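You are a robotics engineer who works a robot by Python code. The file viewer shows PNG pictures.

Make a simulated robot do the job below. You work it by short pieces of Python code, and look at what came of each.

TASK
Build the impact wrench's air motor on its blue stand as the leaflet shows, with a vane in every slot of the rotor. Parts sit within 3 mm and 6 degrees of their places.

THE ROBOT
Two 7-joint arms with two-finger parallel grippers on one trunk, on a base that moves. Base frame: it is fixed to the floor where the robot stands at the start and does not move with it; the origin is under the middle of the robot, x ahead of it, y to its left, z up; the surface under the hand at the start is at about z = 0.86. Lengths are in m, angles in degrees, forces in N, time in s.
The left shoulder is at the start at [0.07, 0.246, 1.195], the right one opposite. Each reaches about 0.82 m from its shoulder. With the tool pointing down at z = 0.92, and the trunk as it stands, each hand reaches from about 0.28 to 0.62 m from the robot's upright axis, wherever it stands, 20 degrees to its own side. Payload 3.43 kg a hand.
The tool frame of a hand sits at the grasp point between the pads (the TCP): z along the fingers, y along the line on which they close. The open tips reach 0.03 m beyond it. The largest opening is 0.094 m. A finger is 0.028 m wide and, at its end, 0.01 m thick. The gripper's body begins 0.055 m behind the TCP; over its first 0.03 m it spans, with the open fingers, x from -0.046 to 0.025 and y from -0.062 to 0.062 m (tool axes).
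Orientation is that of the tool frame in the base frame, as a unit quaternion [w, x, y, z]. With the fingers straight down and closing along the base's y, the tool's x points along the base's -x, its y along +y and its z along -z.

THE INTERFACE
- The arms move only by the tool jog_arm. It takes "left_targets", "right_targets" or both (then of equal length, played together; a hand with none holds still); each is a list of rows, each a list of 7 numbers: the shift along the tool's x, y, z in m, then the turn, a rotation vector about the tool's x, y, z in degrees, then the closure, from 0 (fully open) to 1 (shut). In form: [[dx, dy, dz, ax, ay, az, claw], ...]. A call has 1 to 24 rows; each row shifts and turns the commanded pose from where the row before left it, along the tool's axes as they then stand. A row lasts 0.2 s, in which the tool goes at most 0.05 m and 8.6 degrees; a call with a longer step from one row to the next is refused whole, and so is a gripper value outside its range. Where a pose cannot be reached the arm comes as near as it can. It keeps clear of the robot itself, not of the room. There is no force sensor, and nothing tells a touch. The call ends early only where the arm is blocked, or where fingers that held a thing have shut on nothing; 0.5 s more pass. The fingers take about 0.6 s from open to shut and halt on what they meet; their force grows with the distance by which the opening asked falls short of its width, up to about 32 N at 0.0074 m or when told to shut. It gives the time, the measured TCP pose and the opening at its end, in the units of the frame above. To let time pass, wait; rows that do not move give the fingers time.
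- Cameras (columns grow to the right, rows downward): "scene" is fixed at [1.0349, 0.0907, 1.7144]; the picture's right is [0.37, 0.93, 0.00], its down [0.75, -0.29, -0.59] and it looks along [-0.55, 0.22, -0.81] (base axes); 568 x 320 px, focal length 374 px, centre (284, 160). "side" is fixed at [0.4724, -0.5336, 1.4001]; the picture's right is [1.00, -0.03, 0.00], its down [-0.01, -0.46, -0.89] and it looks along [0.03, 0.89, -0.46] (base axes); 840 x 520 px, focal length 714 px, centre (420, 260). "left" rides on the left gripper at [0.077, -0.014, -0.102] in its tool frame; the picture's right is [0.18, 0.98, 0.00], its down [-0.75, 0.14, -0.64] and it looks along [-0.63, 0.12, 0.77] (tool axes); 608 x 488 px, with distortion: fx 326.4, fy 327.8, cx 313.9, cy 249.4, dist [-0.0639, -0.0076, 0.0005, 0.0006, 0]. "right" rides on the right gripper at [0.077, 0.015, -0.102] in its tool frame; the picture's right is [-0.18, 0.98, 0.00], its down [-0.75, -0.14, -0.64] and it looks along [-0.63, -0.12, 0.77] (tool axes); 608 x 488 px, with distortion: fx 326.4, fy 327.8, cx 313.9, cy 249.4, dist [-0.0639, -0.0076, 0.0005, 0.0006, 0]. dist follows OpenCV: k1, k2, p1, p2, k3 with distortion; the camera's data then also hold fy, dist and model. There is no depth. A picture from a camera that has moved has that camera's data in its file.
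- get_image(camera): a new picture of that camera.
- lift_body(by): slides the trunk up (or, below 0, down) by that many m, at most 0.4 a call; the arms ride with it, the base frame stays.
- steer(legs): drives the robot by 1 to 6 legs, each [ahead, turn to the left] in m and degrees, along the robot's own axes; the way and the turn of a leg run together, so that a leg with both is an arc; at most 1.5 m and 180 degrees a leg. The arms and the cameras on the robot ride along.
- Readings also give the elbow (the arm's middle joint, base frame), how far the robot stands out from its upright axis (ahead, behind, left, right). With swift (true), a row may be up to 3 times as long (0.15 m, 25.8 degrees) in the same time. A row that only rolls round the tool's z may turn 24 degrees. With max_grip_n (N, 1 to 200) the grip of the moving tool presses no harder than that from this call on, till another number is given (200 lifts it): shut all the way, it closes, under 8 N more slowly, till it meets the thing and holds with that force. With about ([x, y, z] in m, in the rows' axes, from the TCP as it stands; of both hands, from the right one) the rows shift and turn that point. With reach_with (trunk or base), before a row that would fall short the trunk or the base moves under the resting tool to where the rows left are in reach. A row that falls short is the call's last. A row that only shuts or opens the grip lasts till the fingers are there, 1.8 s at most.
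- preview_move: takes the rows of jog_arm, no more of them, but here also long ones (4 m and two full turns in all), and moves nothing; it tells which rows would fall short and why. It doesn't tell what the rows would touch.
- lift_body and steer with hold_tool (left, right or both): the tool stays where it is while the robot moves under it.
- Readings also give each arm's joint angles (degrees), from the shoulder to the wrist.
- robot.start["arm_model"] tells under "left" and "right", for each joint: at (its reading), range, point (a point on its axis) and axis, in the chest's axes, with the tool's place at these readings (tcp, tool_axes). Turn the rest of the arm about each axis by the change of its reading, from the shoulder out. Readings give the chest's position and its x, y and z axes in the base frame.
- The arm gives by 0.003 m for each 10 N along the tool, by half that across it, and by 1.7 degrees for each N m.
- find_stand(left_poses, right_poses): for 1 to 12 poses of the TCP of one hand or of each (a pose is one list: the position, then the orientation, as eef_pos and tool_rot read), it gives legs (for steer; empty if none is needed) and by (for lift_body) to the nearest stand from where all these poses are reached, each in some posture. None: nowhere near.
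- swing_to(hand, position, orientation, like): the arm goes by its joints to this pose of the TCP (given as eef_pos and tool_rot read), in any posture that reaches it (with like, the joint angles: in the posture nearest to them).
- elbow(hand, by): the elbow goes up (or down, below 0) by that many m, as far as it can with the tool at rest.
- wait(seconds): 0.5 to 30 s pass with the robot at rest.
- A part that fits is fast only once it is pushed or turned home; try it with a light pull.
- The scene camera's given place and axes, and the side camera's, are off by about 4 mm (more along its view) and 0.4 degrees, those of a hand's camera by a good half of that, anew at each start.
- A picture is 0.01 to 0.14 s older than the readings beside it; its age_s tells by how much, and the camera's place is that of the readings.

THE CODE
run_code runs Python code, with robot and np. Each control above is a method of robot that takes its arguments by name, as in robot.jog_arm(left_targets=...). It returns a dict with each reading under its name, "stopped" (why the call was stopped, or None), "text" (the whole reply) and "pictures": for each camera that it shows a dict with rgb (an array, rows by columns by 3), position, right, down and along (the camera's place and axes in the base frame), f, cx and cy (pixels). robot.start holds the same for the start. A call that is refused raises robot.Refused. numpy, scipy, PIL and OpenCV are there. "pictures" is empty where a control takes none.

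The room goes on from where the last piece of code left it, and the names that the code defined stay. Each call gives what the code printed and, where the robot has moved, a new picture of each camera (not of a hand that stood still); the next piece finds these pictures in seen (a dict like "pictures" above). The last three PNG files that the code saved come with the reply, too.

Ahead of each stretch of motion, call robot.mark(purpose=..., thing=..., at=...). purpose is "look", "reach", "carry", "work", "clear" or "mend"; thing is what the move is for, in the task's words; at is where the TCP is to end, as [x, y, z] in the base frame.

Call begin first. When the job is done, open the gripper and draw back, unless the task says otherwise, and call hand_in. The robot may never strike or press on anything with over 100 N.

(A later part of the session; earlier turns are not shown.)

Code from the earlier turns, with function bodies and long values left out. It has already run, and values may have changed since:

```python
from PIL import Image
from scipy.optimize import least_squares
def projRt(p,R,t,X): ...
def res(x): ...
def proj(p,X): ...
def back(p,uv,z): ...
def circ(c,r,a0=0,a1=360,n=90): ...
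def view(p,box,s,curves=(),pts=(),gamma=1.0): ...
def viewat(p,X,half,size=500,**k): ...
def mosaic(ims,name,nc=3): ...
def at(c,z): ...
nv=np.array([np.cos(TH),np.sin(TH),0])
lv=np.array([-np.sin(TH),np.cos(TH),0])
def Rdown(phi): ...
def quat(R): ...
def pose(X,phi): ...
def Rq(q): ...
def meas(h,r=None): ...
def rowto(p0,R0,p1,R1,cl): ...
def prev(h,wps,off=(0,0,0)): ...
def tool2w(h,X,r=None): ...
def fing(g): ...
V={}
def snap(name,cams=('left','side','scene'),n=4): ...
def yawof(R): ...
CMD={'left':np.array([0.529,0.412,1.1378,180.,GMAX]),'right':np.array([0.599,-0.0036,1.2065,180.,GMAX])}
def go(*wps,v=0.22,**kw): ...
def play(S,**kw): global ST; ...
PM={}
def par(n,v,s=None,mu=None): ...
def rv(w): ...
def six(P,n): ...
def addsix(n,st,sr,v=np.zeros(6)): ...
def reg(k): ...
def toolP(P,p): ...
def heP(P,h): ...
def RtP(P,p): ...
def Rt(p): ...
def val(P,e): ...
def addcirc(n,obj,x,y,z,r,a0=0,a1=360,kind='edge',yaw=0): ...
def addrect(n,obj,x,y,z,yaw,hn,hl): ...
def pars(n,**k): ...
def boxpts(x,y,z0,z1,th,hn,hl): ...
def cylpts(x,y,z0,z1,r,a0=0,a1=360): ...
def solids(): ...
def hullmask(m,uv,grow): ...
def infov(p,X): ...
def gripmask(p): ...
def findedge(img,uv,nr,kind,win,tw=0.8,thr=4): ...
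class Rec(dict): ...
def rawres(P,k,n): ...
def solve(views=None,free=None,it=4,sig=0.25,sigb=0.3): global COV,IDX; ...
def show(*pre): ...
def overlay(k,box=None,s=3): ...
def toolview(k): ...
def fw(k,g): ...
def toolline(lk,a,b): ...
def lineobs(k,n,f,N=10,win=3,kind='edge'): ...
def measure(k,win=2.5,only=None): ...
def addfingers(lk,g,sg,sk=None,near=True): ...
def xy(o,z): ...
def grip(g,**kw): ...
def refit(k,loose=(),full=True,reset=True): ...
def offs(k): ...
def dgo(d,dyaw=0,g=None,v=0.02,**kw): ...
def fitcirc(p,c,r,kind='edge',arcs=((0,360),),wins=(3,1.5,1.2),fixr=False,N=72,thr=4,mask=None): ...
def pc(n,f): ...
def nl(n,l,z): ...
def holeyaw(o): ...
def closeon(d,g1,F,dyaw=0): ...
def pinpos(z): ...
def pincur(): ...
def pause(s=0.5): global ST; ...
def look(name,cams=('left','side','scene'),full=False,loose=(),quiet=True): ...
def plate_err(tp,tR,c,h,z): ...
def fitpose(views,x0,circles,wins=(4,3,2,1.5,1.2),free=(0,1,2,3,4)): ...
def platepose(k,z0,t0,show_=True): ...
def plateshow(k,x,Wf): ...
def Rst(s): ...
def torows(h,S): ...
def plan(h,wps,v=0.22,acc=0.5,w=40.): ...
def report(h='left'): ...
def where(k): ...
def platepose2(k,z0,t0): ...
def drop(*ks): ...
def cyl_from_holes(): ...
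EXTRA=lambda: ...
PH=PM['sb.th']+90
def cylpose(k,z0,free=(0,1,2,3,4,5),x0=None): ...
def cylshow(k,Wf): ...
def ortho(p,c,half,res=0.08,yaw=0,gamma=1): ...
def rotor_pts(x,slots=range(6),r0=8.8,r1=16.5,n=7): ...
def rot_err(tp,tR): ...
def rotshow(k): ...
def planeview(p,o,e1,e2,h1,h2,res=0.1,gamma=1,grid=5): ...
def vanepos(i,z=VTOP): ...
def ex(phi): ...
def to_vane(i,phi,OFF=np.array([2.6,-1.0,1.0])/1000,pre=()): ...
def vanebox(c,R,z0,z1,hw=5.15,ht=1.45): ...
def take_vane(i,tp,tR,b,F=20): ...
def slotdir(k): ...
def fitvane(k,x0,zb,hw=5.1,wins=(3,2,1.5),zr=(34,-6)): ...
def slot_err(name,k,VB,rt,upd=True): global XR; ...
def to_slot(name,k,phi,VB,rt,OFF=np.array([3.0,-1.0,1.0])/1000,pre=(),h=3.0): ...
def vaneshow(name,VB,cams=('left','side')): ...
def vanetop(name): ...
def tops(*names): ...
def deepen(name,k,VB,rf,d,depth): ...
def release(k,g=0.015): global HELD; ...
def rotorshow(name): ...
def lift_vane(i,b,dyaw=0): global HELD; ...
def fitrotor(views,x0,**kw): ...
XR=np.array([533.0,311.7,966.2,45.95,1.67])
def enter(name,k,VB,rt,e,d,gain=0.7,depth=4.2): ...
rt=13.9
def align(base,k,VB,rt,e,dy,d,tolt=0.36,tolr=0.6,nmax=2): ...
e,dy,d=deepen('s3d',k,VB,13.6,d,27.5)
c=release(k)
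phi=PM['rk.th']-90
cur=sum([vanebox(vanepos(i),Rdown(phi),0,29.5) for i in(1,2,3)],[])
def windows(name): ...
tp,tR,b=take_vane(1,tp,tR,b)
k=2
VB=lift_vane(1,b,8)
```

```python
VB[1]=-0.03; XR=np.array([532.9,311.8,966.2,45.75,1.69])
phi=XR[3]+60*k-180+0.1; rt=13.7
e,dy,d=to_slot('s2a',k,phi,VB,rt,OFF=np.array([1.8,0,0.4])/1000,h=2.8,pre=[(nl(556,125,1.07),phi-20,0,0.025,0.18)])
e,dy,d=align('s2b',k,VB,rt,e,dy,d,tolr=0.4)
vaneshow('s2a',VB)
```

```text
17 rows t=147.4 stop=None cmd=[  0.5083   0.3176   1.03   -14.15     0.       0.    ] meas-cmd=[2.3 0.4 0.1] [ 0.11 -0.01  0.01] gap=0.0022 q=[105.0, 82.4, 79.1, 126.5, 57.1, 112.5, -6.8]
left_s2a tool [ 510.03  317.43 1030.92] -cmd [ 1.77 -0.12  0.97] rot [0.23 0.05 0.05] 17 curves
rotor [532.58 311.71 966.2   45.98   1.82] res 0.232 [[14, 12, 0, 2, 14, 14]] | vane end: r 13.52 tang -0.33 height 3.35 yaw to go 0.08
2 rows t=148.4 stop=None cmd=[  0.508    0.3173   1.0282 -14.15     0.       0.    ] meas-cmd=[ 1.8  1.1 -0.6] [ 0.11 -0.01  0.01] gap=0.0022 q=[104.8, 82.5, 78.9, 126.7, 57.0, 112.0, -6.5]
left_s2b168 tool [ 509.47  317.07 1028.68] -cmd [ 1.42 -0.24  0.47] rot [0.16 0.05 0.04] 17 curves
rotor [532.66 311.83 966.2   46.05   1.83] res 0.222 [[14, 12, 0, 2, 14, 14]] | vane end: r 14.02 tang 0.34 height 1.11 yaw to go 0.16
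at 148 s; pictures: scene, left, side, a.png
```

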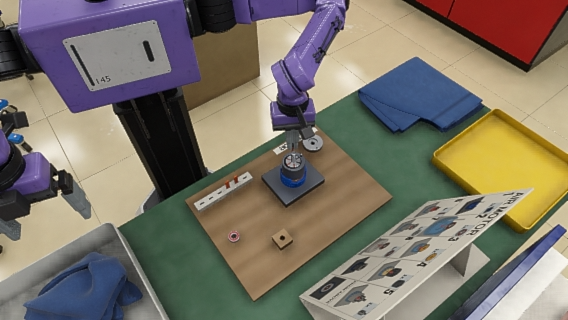

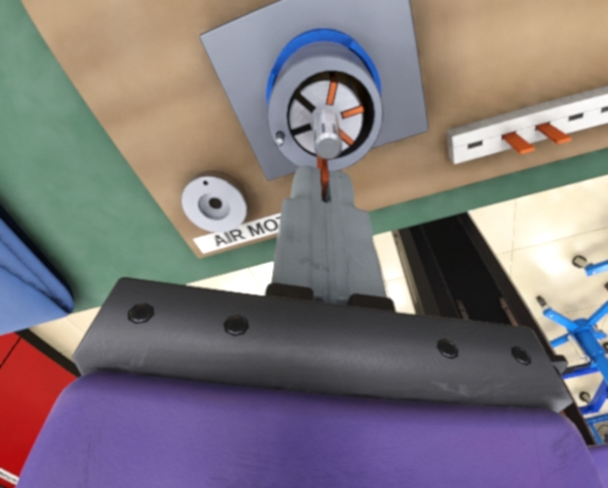

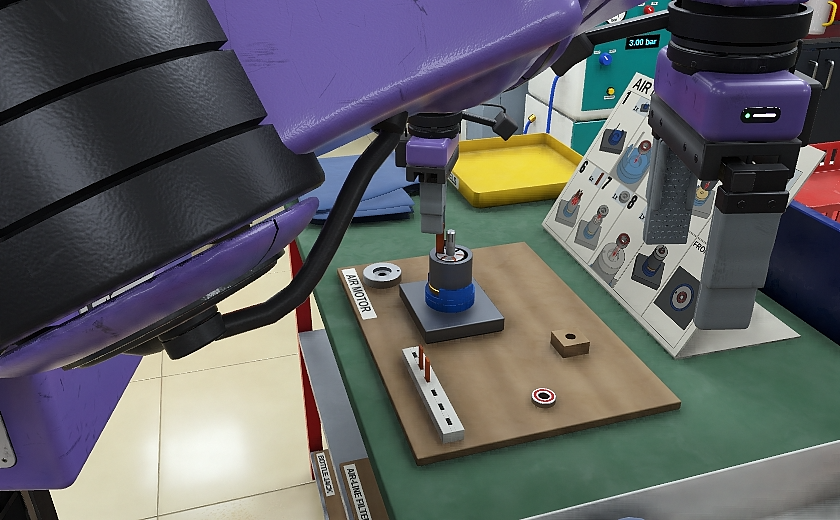

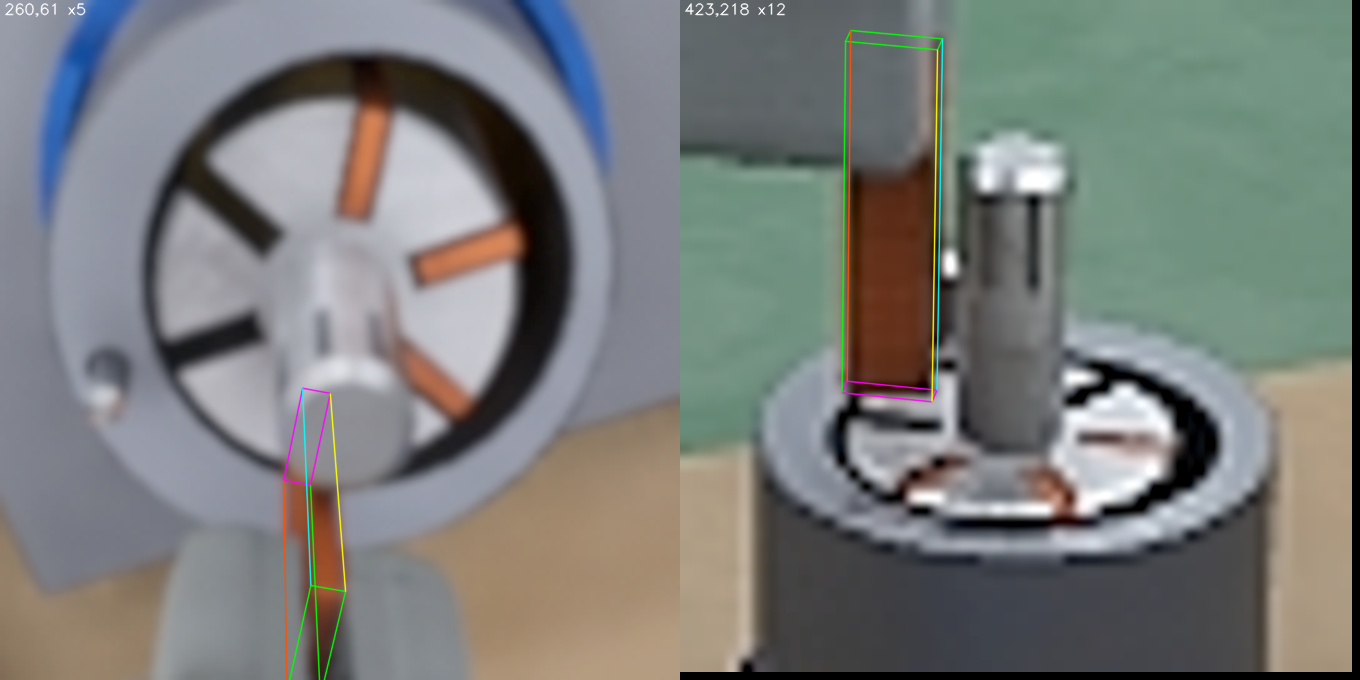

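```python
def fitrotor(views,x0,zt=32.5,wins=(4,2.5,1.5,1.5),free=(0,1,3)):
    x=np.array(x0,float); free=list(free); x[4]=1.75
    for win in wins:
        ob=[]
        for p in views:
            X,N=rotor_pts(x); uv=proj(p,X/1000); tg=proj(p,(X+.01*N[:,0])/1000)-uv; tg/=np.linalg.norm(tg,axis=1)[:,None]; nr=np.stack([-tg[:,1],tg[:,0]],-1)
            nr*=np.sign(((proj(p,(X+.01*N[:,1])/1000)-uv)*nr).sum(1))[:,None]
            m=gripmask(p); H,W=m.shape; hullmask(m,proj(p,cylpts(x[0],x[1],x[2],x[2]+zt,6)),3)
            ok=(uv[:,0]>4)&(uv[:,0]<W-4)&(uv[:,1]>4)&(uv[:,1]<H-4); ok&=m[np.clip(uv[:,1].astype(int),0,H-1),np.clip(uv[:,0].astype(int),0,W-1)]==0
            d,g=findedge(np.repeat(p['f32'][...,2:3],3,-1),uv,nr,'dark',win,0.8,3); g&=ok
            ob.append((p,Rt(p),g.reshape(6,2,-1).all(1),uv+nr*np.where(g,d,0)[:,None],nr))
        def f(y):
            z=x.copy(); z[free]=y; X=rotor_pts(z)[0]/1000; out=[]
            for p,rt,g,m,nr in ob:
                r=((projRt(p,*rt,X)-m)*nr).sum(1).reshape(6,2,-1); out.append(((r[:,0]-r[:,1])/2)[g])
            return np.concatenate(out)
        s=least_squares(f,x[free],loss='cauchy',f_scale=0.4); x[free]=s.x
    return x,round(float(np.median(np.abs(s.fun))),3),[o[2].sum(1).tolist() for o in ob]
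slot_err('s2a',k,VB,rt); e,dy,d=slot_err('s2b168',k,VB,rt)
assert abs(d[1])<0.5 and abs(d[0]-rt)<0.55
e,dy,d=enter('s2c',k,VB,rt,e,d,gain=0.7,depth=3.8)
tops('v1u','s2a','s2c'); vaneshow('s2c',VB)
```

```text
rotor [532.59 311.72 966.2   45.92   1.75] res 0.028 [[7, 6, 0, 1, 7, 7]] | vane end: r 13.53 tang -0.31 height 3.35 yaw to go 0.02
rotor [532.68 311.84 966.2   45.94   1.75] res 0.021 [[7, 6, 0, 1, 7, 7]] | vane end: r 14.03 tang 0.39 height 1.11 yaw to go 0.05
6 rows t=150.0 stop=None cmd=[  0.5083   0.3175   1.0233 -14.15     0.       0.    ] meas-cmd=[ 2.7 -0.8  0. ] [0.13 0.1  0.01] gap=0.0022 q=[104.3, 82.2, 78.5, 126.5, 57.0, 111.1, -6.0]
left_s2c tool [ 510.62  316.88 1023.74] -cmd [ 2.28 -0.64  0.44] rot [0.18 0.12 0.05] 17 curves
rotor [532.66 311.81 966.2   45.94   1.75] res 0.034 [[7, 6, 0, 1, 7, 7]] | vane end: r 12.94 tang 0.26 height -3.84 yaw to go 0.04
at 150 s; pictures: scene, left, side, b.png, a.png
```

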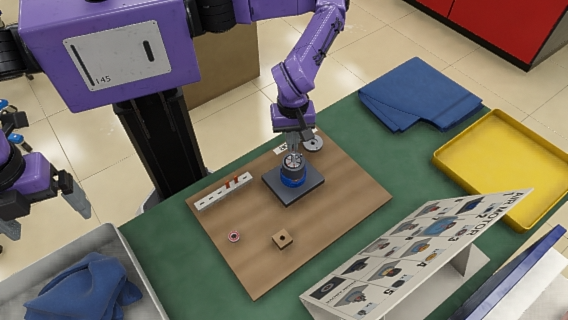

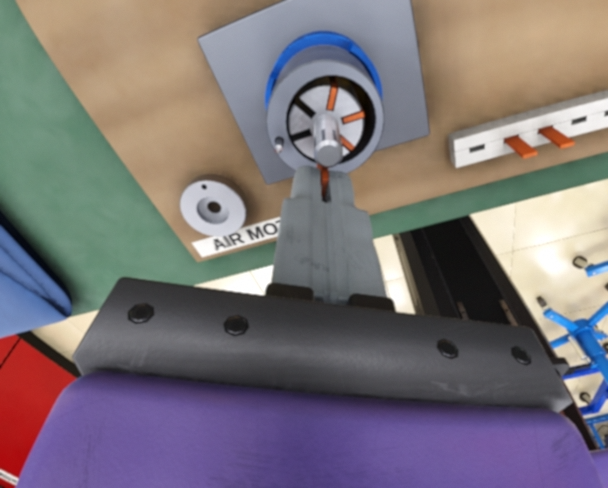

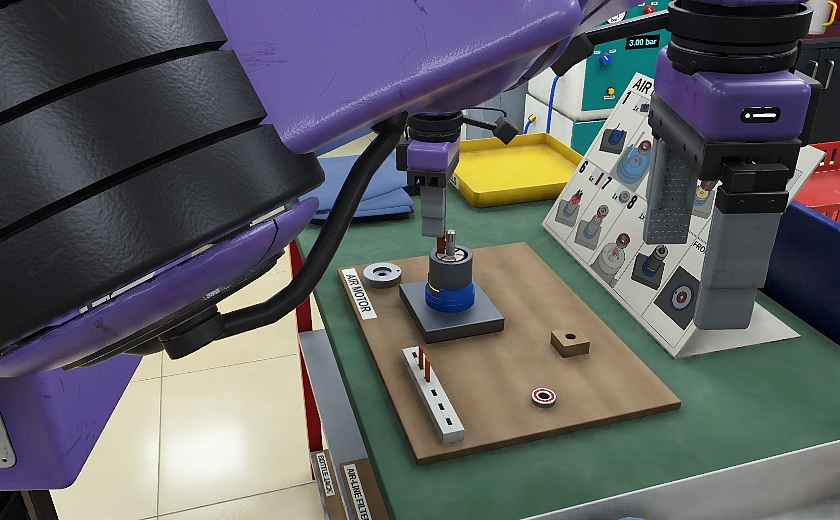

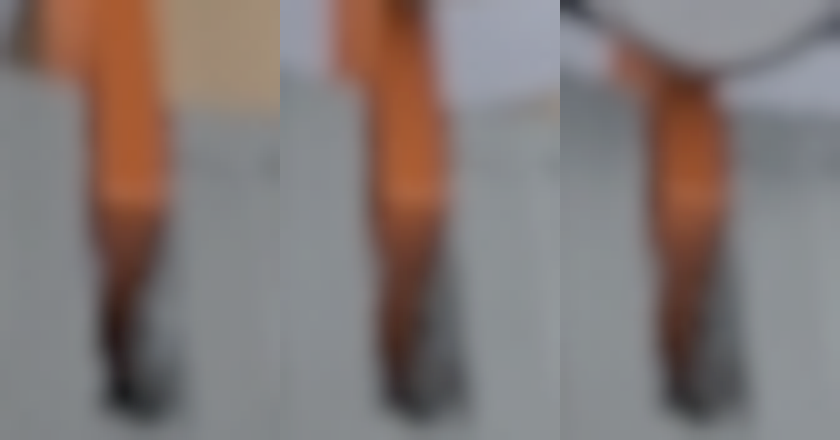

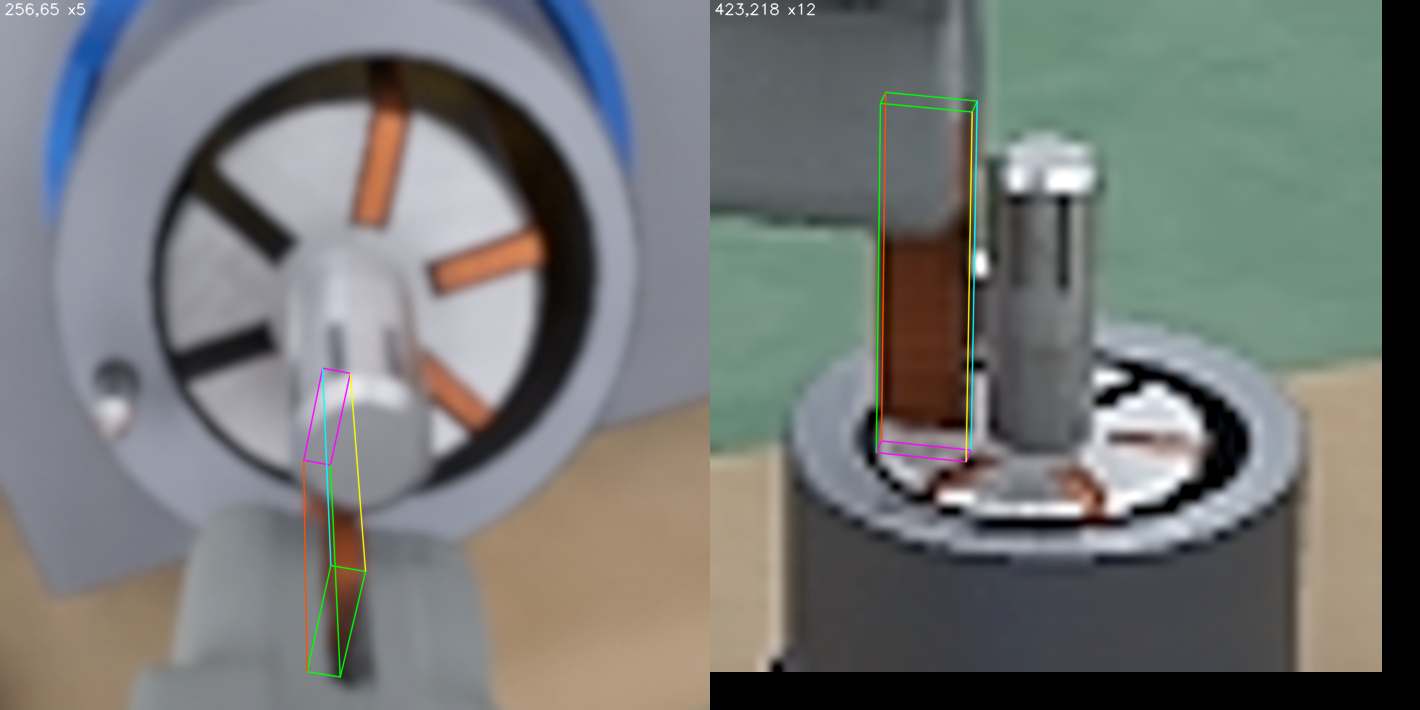

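```python
e,dy,d=deepen('s2d',k,VB,13.4,d,VB[2]-30-11.5)
assert d[2]<-17
c=release(k)
phi=PM['rk.th']-90
tp,tR,b=to_vane(2,phi,OFF=np.array([1.3,-0.5,-0.8])/1000,pre=[(c+0.016*slotdir(k)+[0,0,0.012],None,0.015,0.006,0.05),(c+0.022*slotdir(k)-0.012*nv-0.03*lv+[0,0,0.02],CMD['left'][3]-10,0.018,0.015,0.12)])
mosaic([viewat(V['scene_v2h'],XR[:3]/1000,0.04,500)],'b.png')
tp,tR,b=take_vane(2,tp,tR,b)
k=1; robot.mark(purpose='carry',thing='vane',at=(XR[:3]/1000+slotdir(k)*0.023+[0,0,0.043]).tolist())
VB=lift_vane(2,b,0)
```

```text
6 rows t=151.8 stop=None cmd=[  0.5079   0.3178   1.0073 -14.15     0.       0.    ] meas-cmd=[ 1.2 -0.1 -0.8] [ 0.11 -0.01  0.01] gap=0.0022 q=[102.7, 82.6, 77.1, 126.9, 56.6, 107.9, -4.4]
left_s2d tool [ 509.36  317.24 1006.84] -cmd [ 1.43 -0.58 -0.44] rot [0.16 0.05 0.06] 17 curves
rotor [532.65 311.84 966.2   45.93   1.75] res 0.027 [[7, 6, 0, 1, 7, 7]] | vane end: r 14.14 tang 0.25 height -20.73 yaw to go 0.01
1 rows t=152.5 stop=None cmd=[  0.5079   0.3178   1.0073 -14.15     0.015    0.    ] meas-cmd=[ 1.5 -0.  -1.1] [0.13 0.1  0.01] gap=0.0151 q=[102.7, 82.5, 77.1, 126.8, 56.6, 107.8, -4.4]
16 rows t=156.4 stop=None cmd=[  0.4856   0.1793   0.9523 -74.6444   0.024    0.    ] meas-cmd=[ 1.2 -0.6 -3.5] [ 0.02 -0.16 -0.24] gap=0.0244 q=[95.1, 59.8, 74.7, 131.1, 55.5, 95.9, -32.2]
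left_v2h tool [486.73 179.16 951.59] -cmd [ 1.15 -0.13 -0.71] rot [ 0.14 -0.18 -0.06] 7 curves
vane top in tool [ 9.8754  0.1179 36.0727]
4 rows t=157.6 stop=None cmd=[  0.4856   0.1791   0.9342 -74.6444   0.017    0.    ] meas-cmd=[ 1.2 -0.3  0.1] [ 0.09 -0.07 -0.08] gap=0.0171 q=[92.1, 59.5, 74.7, 130.4, 53.3, 94.5, -31.5]
left_v2d tool [486.63 179.43 934.44] -cmd [1.06 0.29 0.21] rot [ 0.19 -0.11 -0.04] 7 curves
vane top in tool [10.1559  0.0167 18.9117]
2 rows t=159.0 stop=None cmd=[  0.4857   0.1787   0.9342 -74.6444   0.       0.    ] meas-cmd=[ 1.2  0.1 -0.2] [ 0.09 -0.07 -0.08] gap=0.0025 q=[92.0, 59.5, 74.6, 130.3, 53.4, 94.5, -31.5]
left_v2g tool [486.77 179.61 934.11] -cmd [ 1.1   0.92 -0.11] rot [ 0.18 -0.04 -0.06] 6 curves
vane top in tool [10.2917  0.1731 18.5815] gap 0.0025
9 rows t=161.4 stop=None cmd=[  0.5107   0.2011   1.0092 -74.6444   0.       0.    ] meas-cmd=[ 0.3 -0.9 -1.7] [ 0.09 -0.07 -0.08] gap=0.0025 q=[102.1, 62.3, 78.1, 127.7, 61.3, 103.4, -42.3]
left_v2u tool [ 510.44  199.83 1008.09] -cmd [-0.21 -1.25 -1.13] rot [ 0.13 -0.18 -0.04] 8 curves
vane end in tool x,y,half thick [ 9.87 -0.07  1.43] res 0.05 21
at 161 s; pictures: scene, left, side, b.png, a.png
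```

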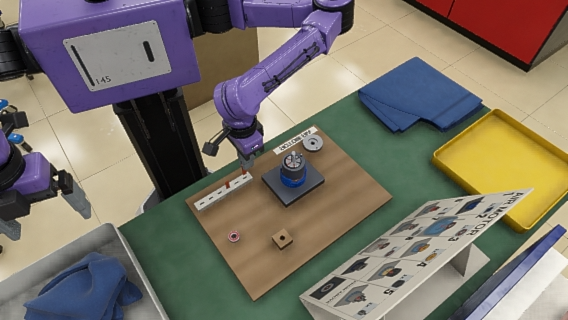

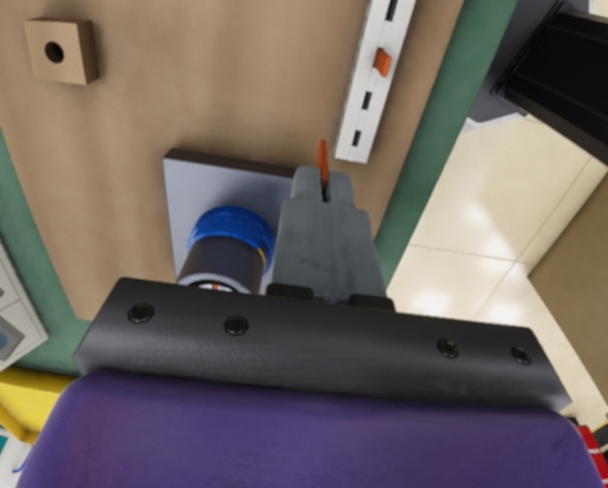

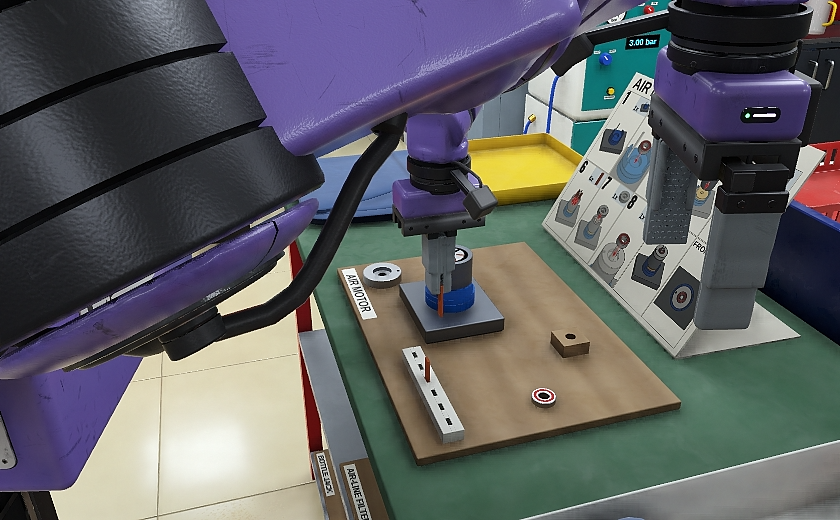

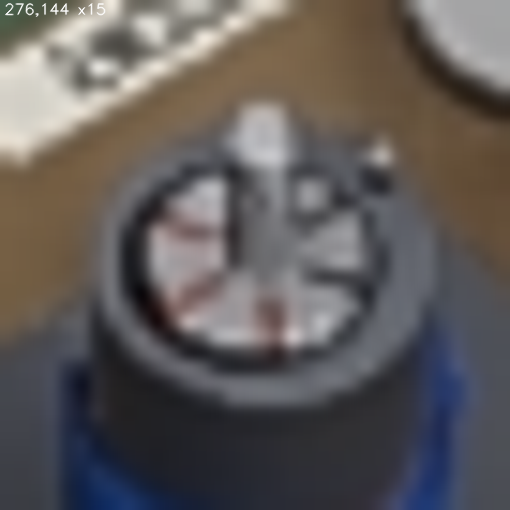

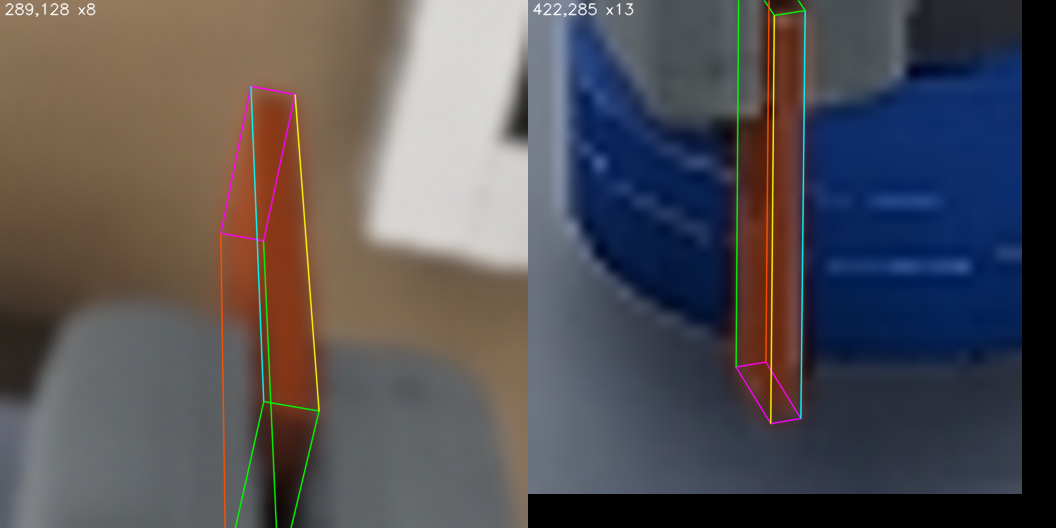

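```python
XR=np.array([532.8,311.8,966.2,45.85,1.75]); phi=XR[3]+60*k-180+0.1; rt=13.45
e,dy,d=to_slot('s1a',k,phi,VB,rt,OFF=np.array([1.5,-0.3,0.0])/1000,h=2.6,pre=[(nl(570,120,1.085),phi,0,0.035,0.18)])
windows('s1a')
e,dy,d=align('s1b',k,VB,rt,e,dy,d,tolr=0.33)
vaneshow('s1a',VB)
```

```text
14 rows t=164.5 stop=None cmd=[  0.5248   0.3345   1.0304 -74.05     0.       0.    ] meas-cmd=[ 2.   0.2 -1. ] [-0.16 -0.02 -0.1 ] gap=0.0025 q=[112.5, 81.6, 70.9, 122.2, 58.5, 110.8, -70.0]
left_s1a tool [ 526.36  335.21 1030.26] -cmd [ 1.52  0.71 -0.12] rot [ 0.03 -0.08 -0.11] 11 curves
rotor [532.71 312.28 966.2   45.99   1.75] res 0.037 [[6, 0, 1, 7, 7, 7]] | vane end: r 13.94 tang -0.35 height 2.48 yaw to go 0.15
s1a bore off n,l 0.78 -2.54 r 21.65 outer [20.87, 19.09, 19.65, 22.13, 24.19, 23.5] inner [None, None, None, np.float64(7.85), np.float64(7.93), None]
1 rows t=165.0 stop=None cmd=[  0.5247   0.334    1.0295 -74.05     0.       0.    ] meas-cmd=[ 1.9  0.6 -0.6] [-0.07 -0.09 -0.1 ] gap=0.0025 q=[112.4, 81.6, 70.9, 122.3, 58.5, 110.6, -69.7]
left_s1b185 tool [ 526.08  334.92 1029.04] -cmd [ 1.41  0.89 -0.47] rot [-0.   -0.12 -0.09] 11 curves
rotor [532.68 312.41 966.2   46.01   1.75] res 0.032 [[6, 0, 1, 7, 7, 7]] | vane end: r 13.55 tang -0.02 height 1.26 yaw to go 0.14
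at 165 s; pictures: scene, left, side, a.png
```

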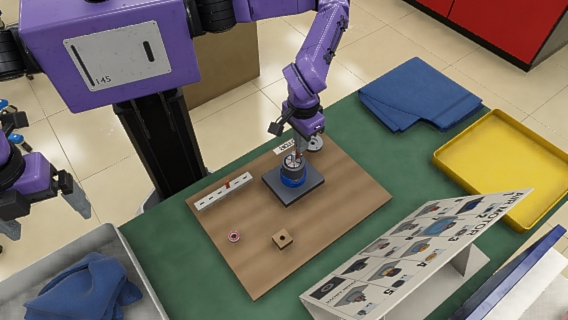

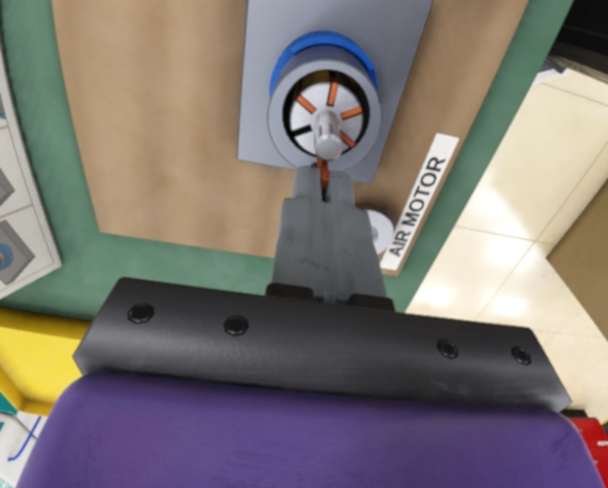

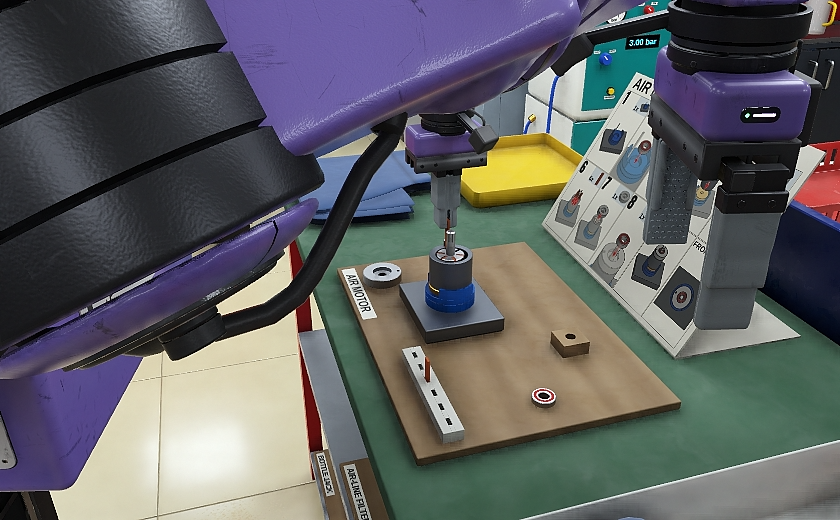

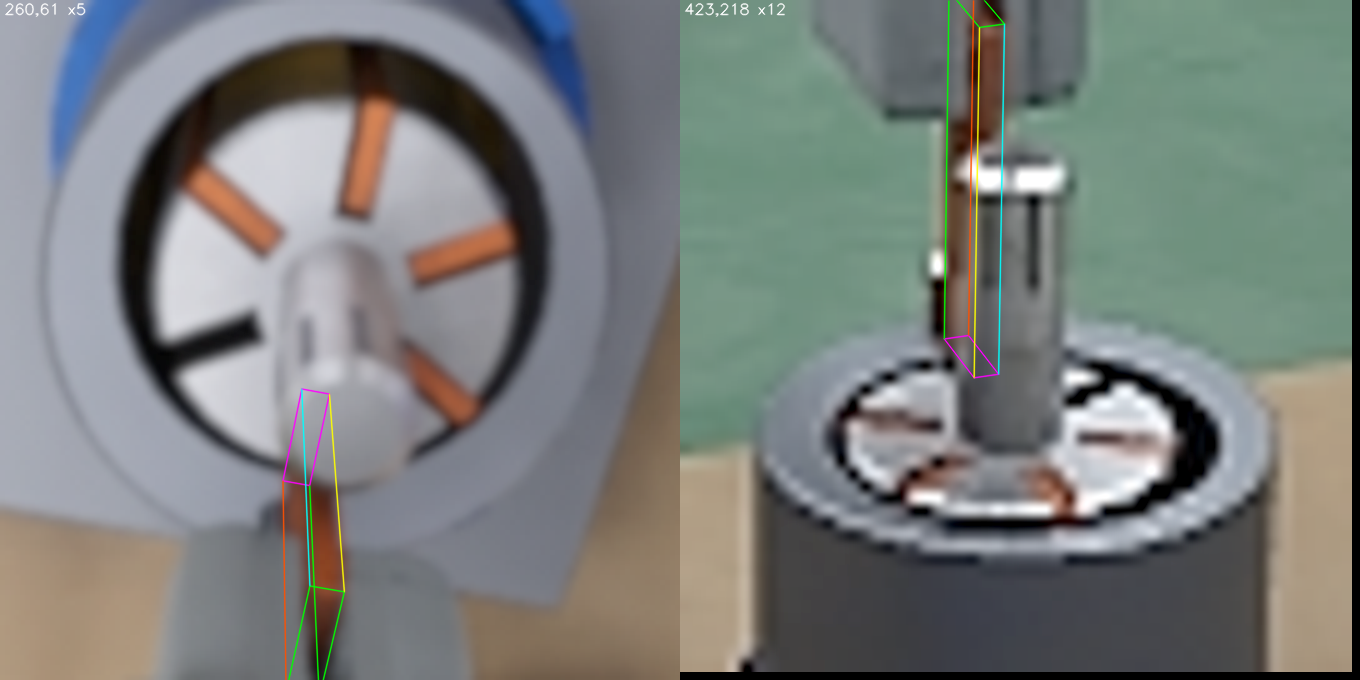

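```python
e,dy,d=enter('s1c',k,VB,rt,e,d,gain=0.5,depth=3.5)
tops('v2u','s1a','s1c'); vaneshow('s1c',VB)
```

```text
5 rows t=166.2 stop=None cmd=[  0.5247   0.334    1.0247 -74.05     0.       0.    ] meas-cmd=[ 2.2  0.1 -0.5] [-0.07 -0.09 -0.1 ] gap=0.0025 q=[112.0, 81.6, 70.5, 122.3, 58.5, 109.7, -69.3]
left_s1c tool [ 526.56  334.67 1024.7 ] -cmd [ 1.89  0.69 -0.05] rot [ 0.03 -0.1  -0.13] 11 curves
rotor [532.71 312.32 966.2   46.03   1.75] res 0.025 [[6, 0, 0, 7, 7, 7]] | vane end: r 13.30 tang -0.42 height -3.08 yaw to go 0.21
at 166 s; pictures: scene, left, side, b.png, a.png
```

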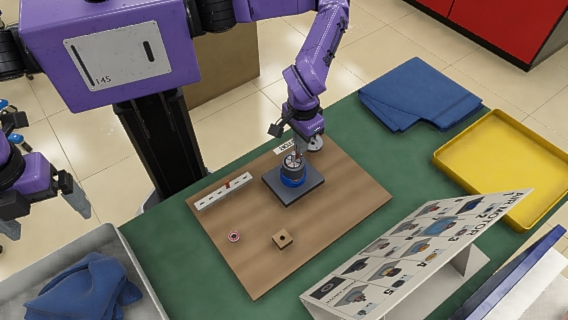

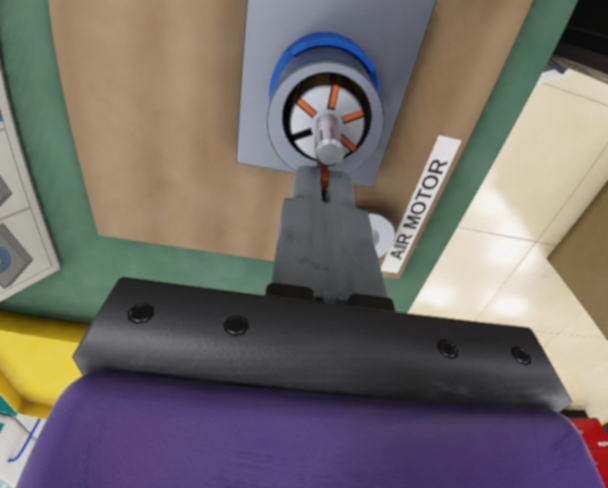

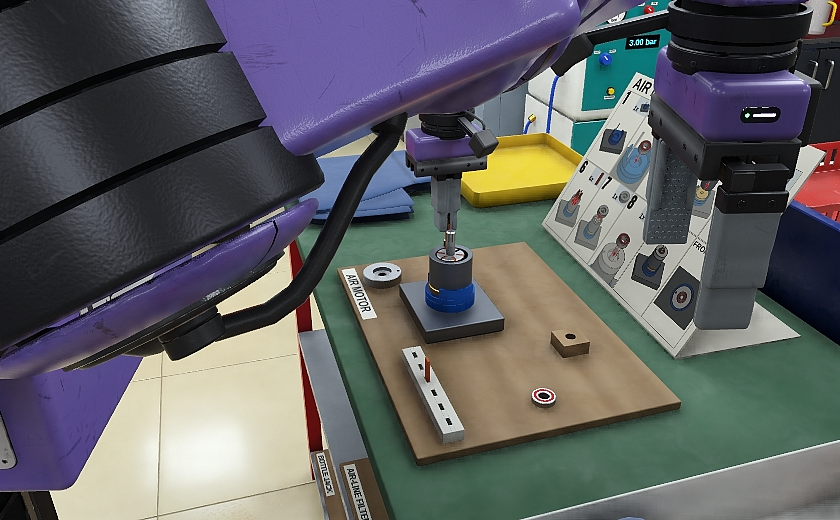

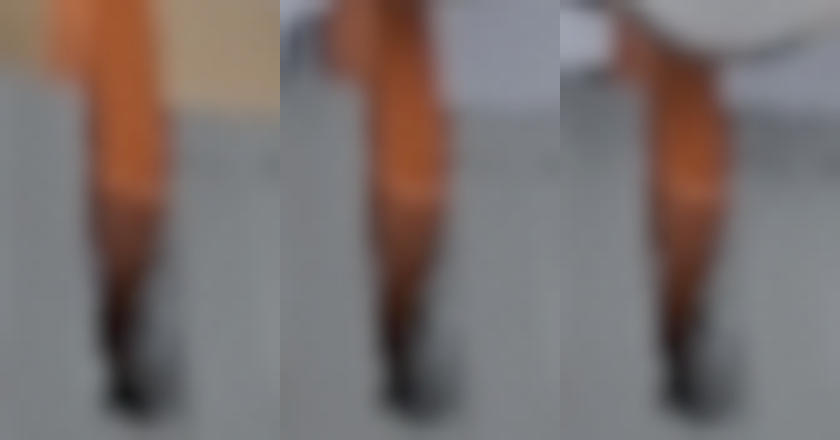

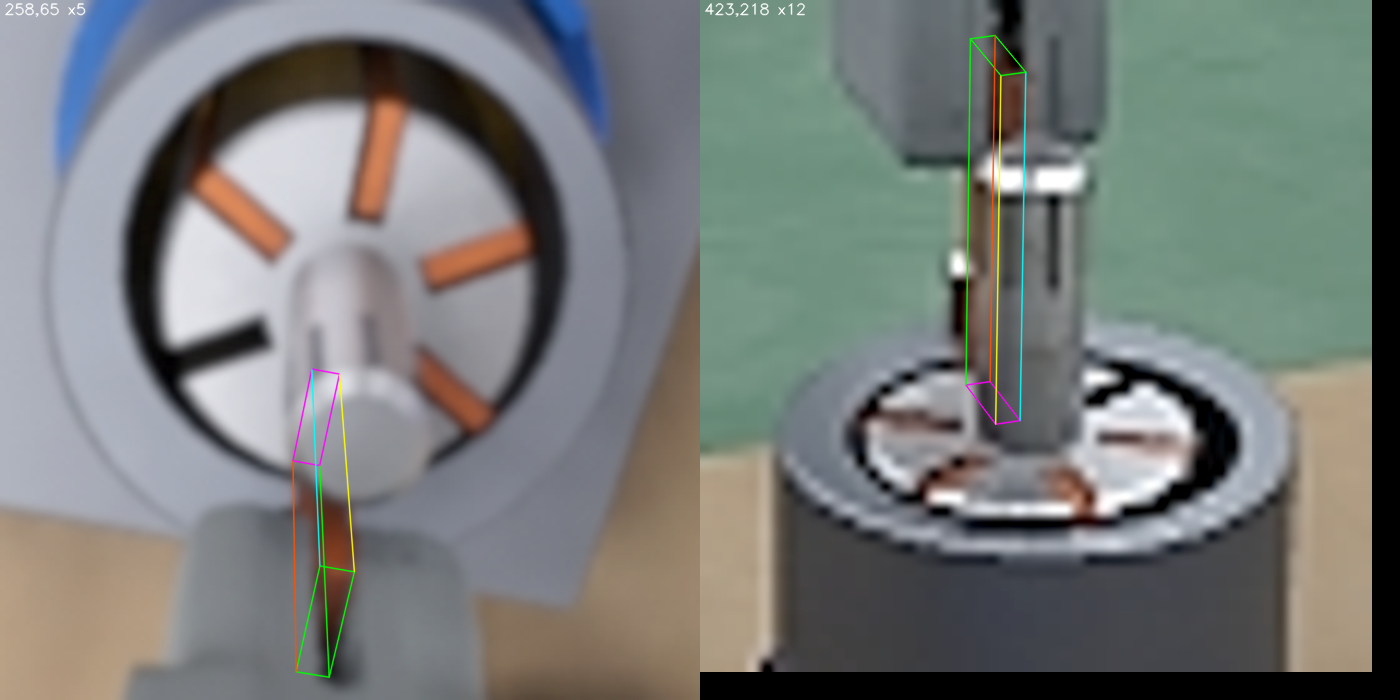

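```python
e,dy,d=deepen('s1d',k,VB,13.45,d,VB[2]-30-13.3)
assert d[2]<-16
c=release(k)
phi=PM['rk.th']-90
tp,tR,b=to_vane(3,phi,OFF=np.array([1.1,0.2,-0.2])/1000,pre=[(c+0.008*slotdir(k)-0.008*nv+[0,0,0.036],None,0.015,0.008,0.06),(c-0.035*nv-0.06*lv+[0,0,0.038],None,0.018,0.02,0.16)])
tp,tR,b=take_vane(3,tp,tR,b)
k=0; robot.mark(purpose='carry',thing='vane',at=(XR[:3]/1000+slotdir(k)*0.023+[0,0,0.042]).tolist())
VB=lift_vane(3,b,-8)
mosaic([viewat(V['scene_v3u'],XR[:3]/1000,0.04,500)],'b.png')
```

```text
6 rows t=168.0 stop=None cmd=[  0.5243   0.334    1.0095 -74.05     0.       0.    ] meas-cmd=[ 1.6 -1.3 -0.4] [-0.07 -0.09 -0.1 ] gap=0.0025 q=[110.5, 81.5, 69.5, 122.5, 58.3, 106.9, -67.7]
left_s1d tool [ 526.26  333.88 1009.97] -cmd [ 1.91 -0.16  0.42] rot [ 0.11 -0.06 -0.11] 12 curves
rotor [532.81 312.15 966.2   45.97   1.75] res 0.049 [[6, 0, 1, 7, 7, 7]] | vane end: r 12.92 tang 0.18 height -17.83 yaw to go 0.12
1 rows t=168.6 stop=None cmd=[  0.5243   0.334    1.0095 -74.05     0.015    0.    ] meas-cmd=[ 1.8 -1.2 -0.6] [-0.16 -0.02 -0.1 ] gap=0.0151 q=[110.5, 81.5, 69.4, 122.5, 58.4, 106.9, -67.8]
14 rows t=171.8 stop=None cmd=[  0.4925   0.1538   0.9517 -74.6493   0.024    0.    ] meas-cmd=[ 1.1 -0.7  0.2] [-0.18  0.14 -0.08] gap=0.0224 q=[94.9, 53.8, 75.0, 128.0, 56.9, 95.1, -29.1]
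left_v3h tool [493.69 153.93 951.37] -cmd [ 1.14  0.16 -0.33] rot [-0.03  0.15 -0.03] 7 curves
vane top in tool [ 9.6761 -0.059  35.8723]
4 rows t=173.1 stop=None cmd=[  0.4926   0.1538   0.9338 -74.6493   0.017    0.    ] meas-cmd=[ 0.2  0.9 -1.5] [-0.18  0.14 -0.08] gap=0.0182 q=[92.3, 53.7, 74.6, 127.7, 54.7, 93.7, -28.2]
left_v3d tool [492.34 154.43 934.16] -cmd [-0.21  0.62  0.34] rot [-0.03  0.16  0.01] 6 curves
vane top in tool [10.504  -1.1781 18.6584]
2 rows t=174.5 stop=None cmd=[  0.4939   0.1533   0.9338 -74.6493   0.       0.    ] meas-cmd=[0.4 0.4 1. ] [-0.18  0.14 -0.08] gap=0.0022 q=[92.2, 53.4, 74.7, 127.2, 54.9, 93.7, -28.3]
left_v3g tool [494.12 153.68 933.7 ] -cmd [ 0.22  0.34 -0.12] rot [ 0.    0.24 -0.03] 6 curves
vane top in tool [ 9.3272  0.3105 18.1912] gap 0.0022
9 rows t=177.0 stop=None cmd=[  0.5189   0.1757   1.0088 -82.6493   0.       0.    ] meas-cmd=[1.8 1.  0.1] [ 0.09 -0.08  0.03] gap=0.0022 q=[103.2, 56.5, 77.0, 124.6, 63.1, 101.7, -47.2]
left_v3u tool [ 521.08  176.3  1009.77] -cmd [2.2  0.57 0.94] rot [ 0.25 -0.17 -0.01] 6 curves
vane end in tool x,y,half thick [ 8.96 -0.04  1.41] res 0.05 21
at 177 s; pictures: scene, left, side, a.png, b.png
```

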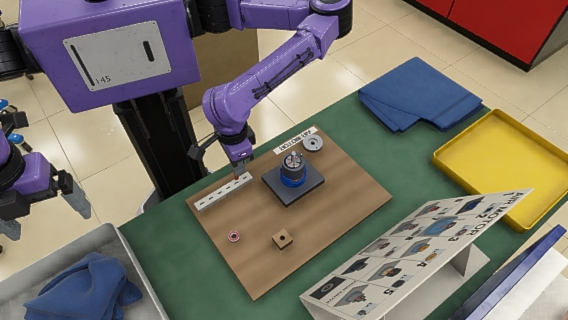

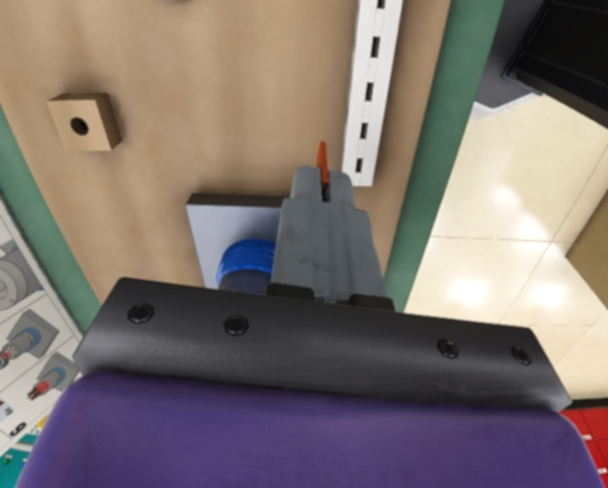

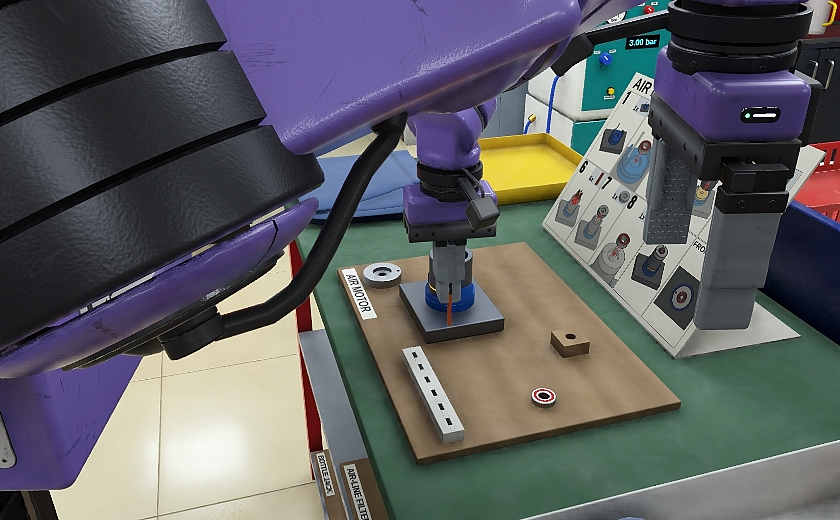

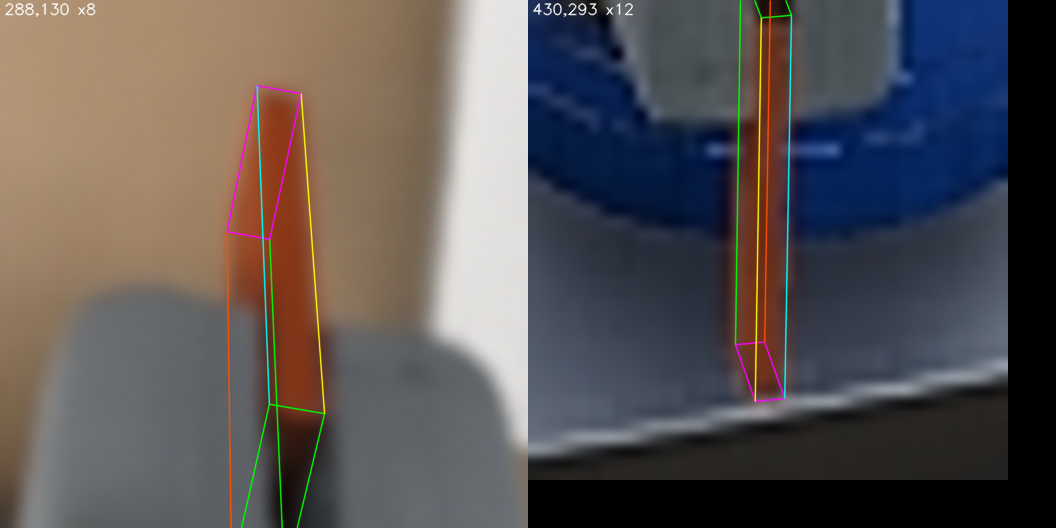

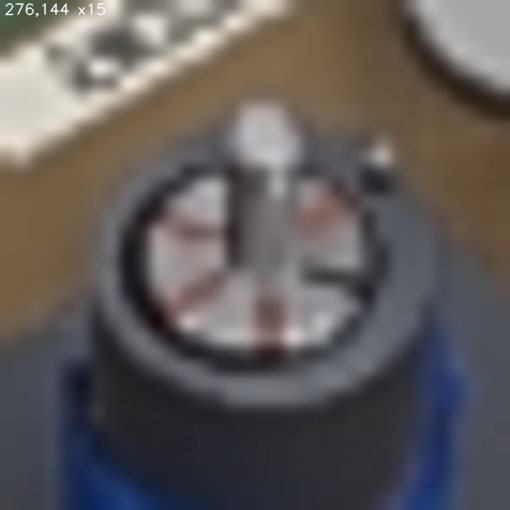

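```python
XR=np.array([532.9,312.0,966.2,45.95,1.75]); phi=XR[3]+60*k-180+0.1; rt=13.95
e,dy,d=to_slot('s0a',k,phi,VB,rt,OFF=np.array([1.8,0,0.2])/1000,h=2.6,pre=[(nl(605,115,1.085),phi+16,0,0.035,0.18)])
e,dy,d=align('s0b',k,VB,rt,e,dy,d,tolr=0.5)
assert abs(d[1])<0.5 and abs(d[0]-rt)<0.8
e,dy,d=enter('s0c',k,VB,rt,e,d,gain=0.5,depth=3.8)
tops('v3u','s0a','s0c'); vaneshow('s0c',VB)
```

```text
17 rows t=180.7 stop=None cmd=[   0.547     0.3285    1.0298 -133.95      0.        0.    ] meas-cmd=[ 1.5 -1.3 -0.6] [ 0.04 -0.11  0.  ] gap=0.0022 q=[117.8, 76.3, 64.2, 118.0, 62.1, 106.8, -127.7]
left_s0a tool [ 547.82  327.94 1030.05] -cmd [ 0.83 -0.56  0.26] rot [ 0.11 -0.3   0.04] 14 curves
rotor [532.94 312.12 966.2   45.92   1.75] res 0.022 [[0, 1, 7, 7, 7, 6]] | vane end: r 13.06 tang 0.11 height 2.61 yaw to go -0.17
1 rows t=181.4 stop=None cmd=[   0.5476    0.329     1.0288 -133.95      0.        0.    ] meas-cmd=[ 1.4  1.6 -1.2] [ 0.04 -0.11  0.  ] gap=0.0022 q=[117.7, 76.4, 64.1, 117.8, 62.1, 106.6, -127.8]
left_s0b202 tool [ 548.6   328.96 1028.78] -cmd [ 1.02 -0.03  0.01] rot [ 0.09 -0.27  0.02] 14 curves
rotor [533.03 311.98 966.2   45.91   1.75] res 0.028 [[0, 1, 7, 7, 7, 6]] | vane end: r 14.34 tang 0.42 height 1.35 yaw to go -0.16
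1 rows t=181.9 stop=None cmd=[   0.5476    0.3285    1.0288 -133.95      0.        0.    ] meas-cmd=[ 0.4 -0.5 -1.6] [ 0.2  -0.17  0.  ] gap=0.0022 q=[117.6, 76.3, 64.1, 117.9, 62.1, 106.5, -127.6]
left_s0b203 tool [ 548.37  328.36 1028.58] -cmd [ 0.77 -0.14 -0.2 ] rot [ 0.08 -0.3   0.05] 14 curves
rotor [533.01 312.02 966.2   45.92   1.75] res 0.022 [[0, 1, 7, 7, 7, 6]] | vane end: r 13.75 tang 0.10 height 1.14 yaw to go -0.18
5 rows t=183.1 stop=None cmd=[   0.5477    0.3285    1.0238 -133.95      0.        0.    ] meas-cmd=[ 0.4  0.1 -1.9] [-0.06 -0.15 -0.15] gap=0.0022 q=[117.1, 76.1, 63.8, 117.7, 62.1, 105.6, -127.2]
left_s0c tool [ 549.44  328.39 1023.54] -cmd [ 1.73 -0.14 -0.29] rot [ 0.1  -0.22  0.04] 14 curves
rotor [533.06 311.95 966.2   45.86   1.75] res 0.036 [[0, 1, 7, 7, 7, 6]] | vane end: r 14.49 tang -0.47 height -3.89 yaw to go -0.22
at 183 s; pictures: scene, left, side, b.png, a.png
```

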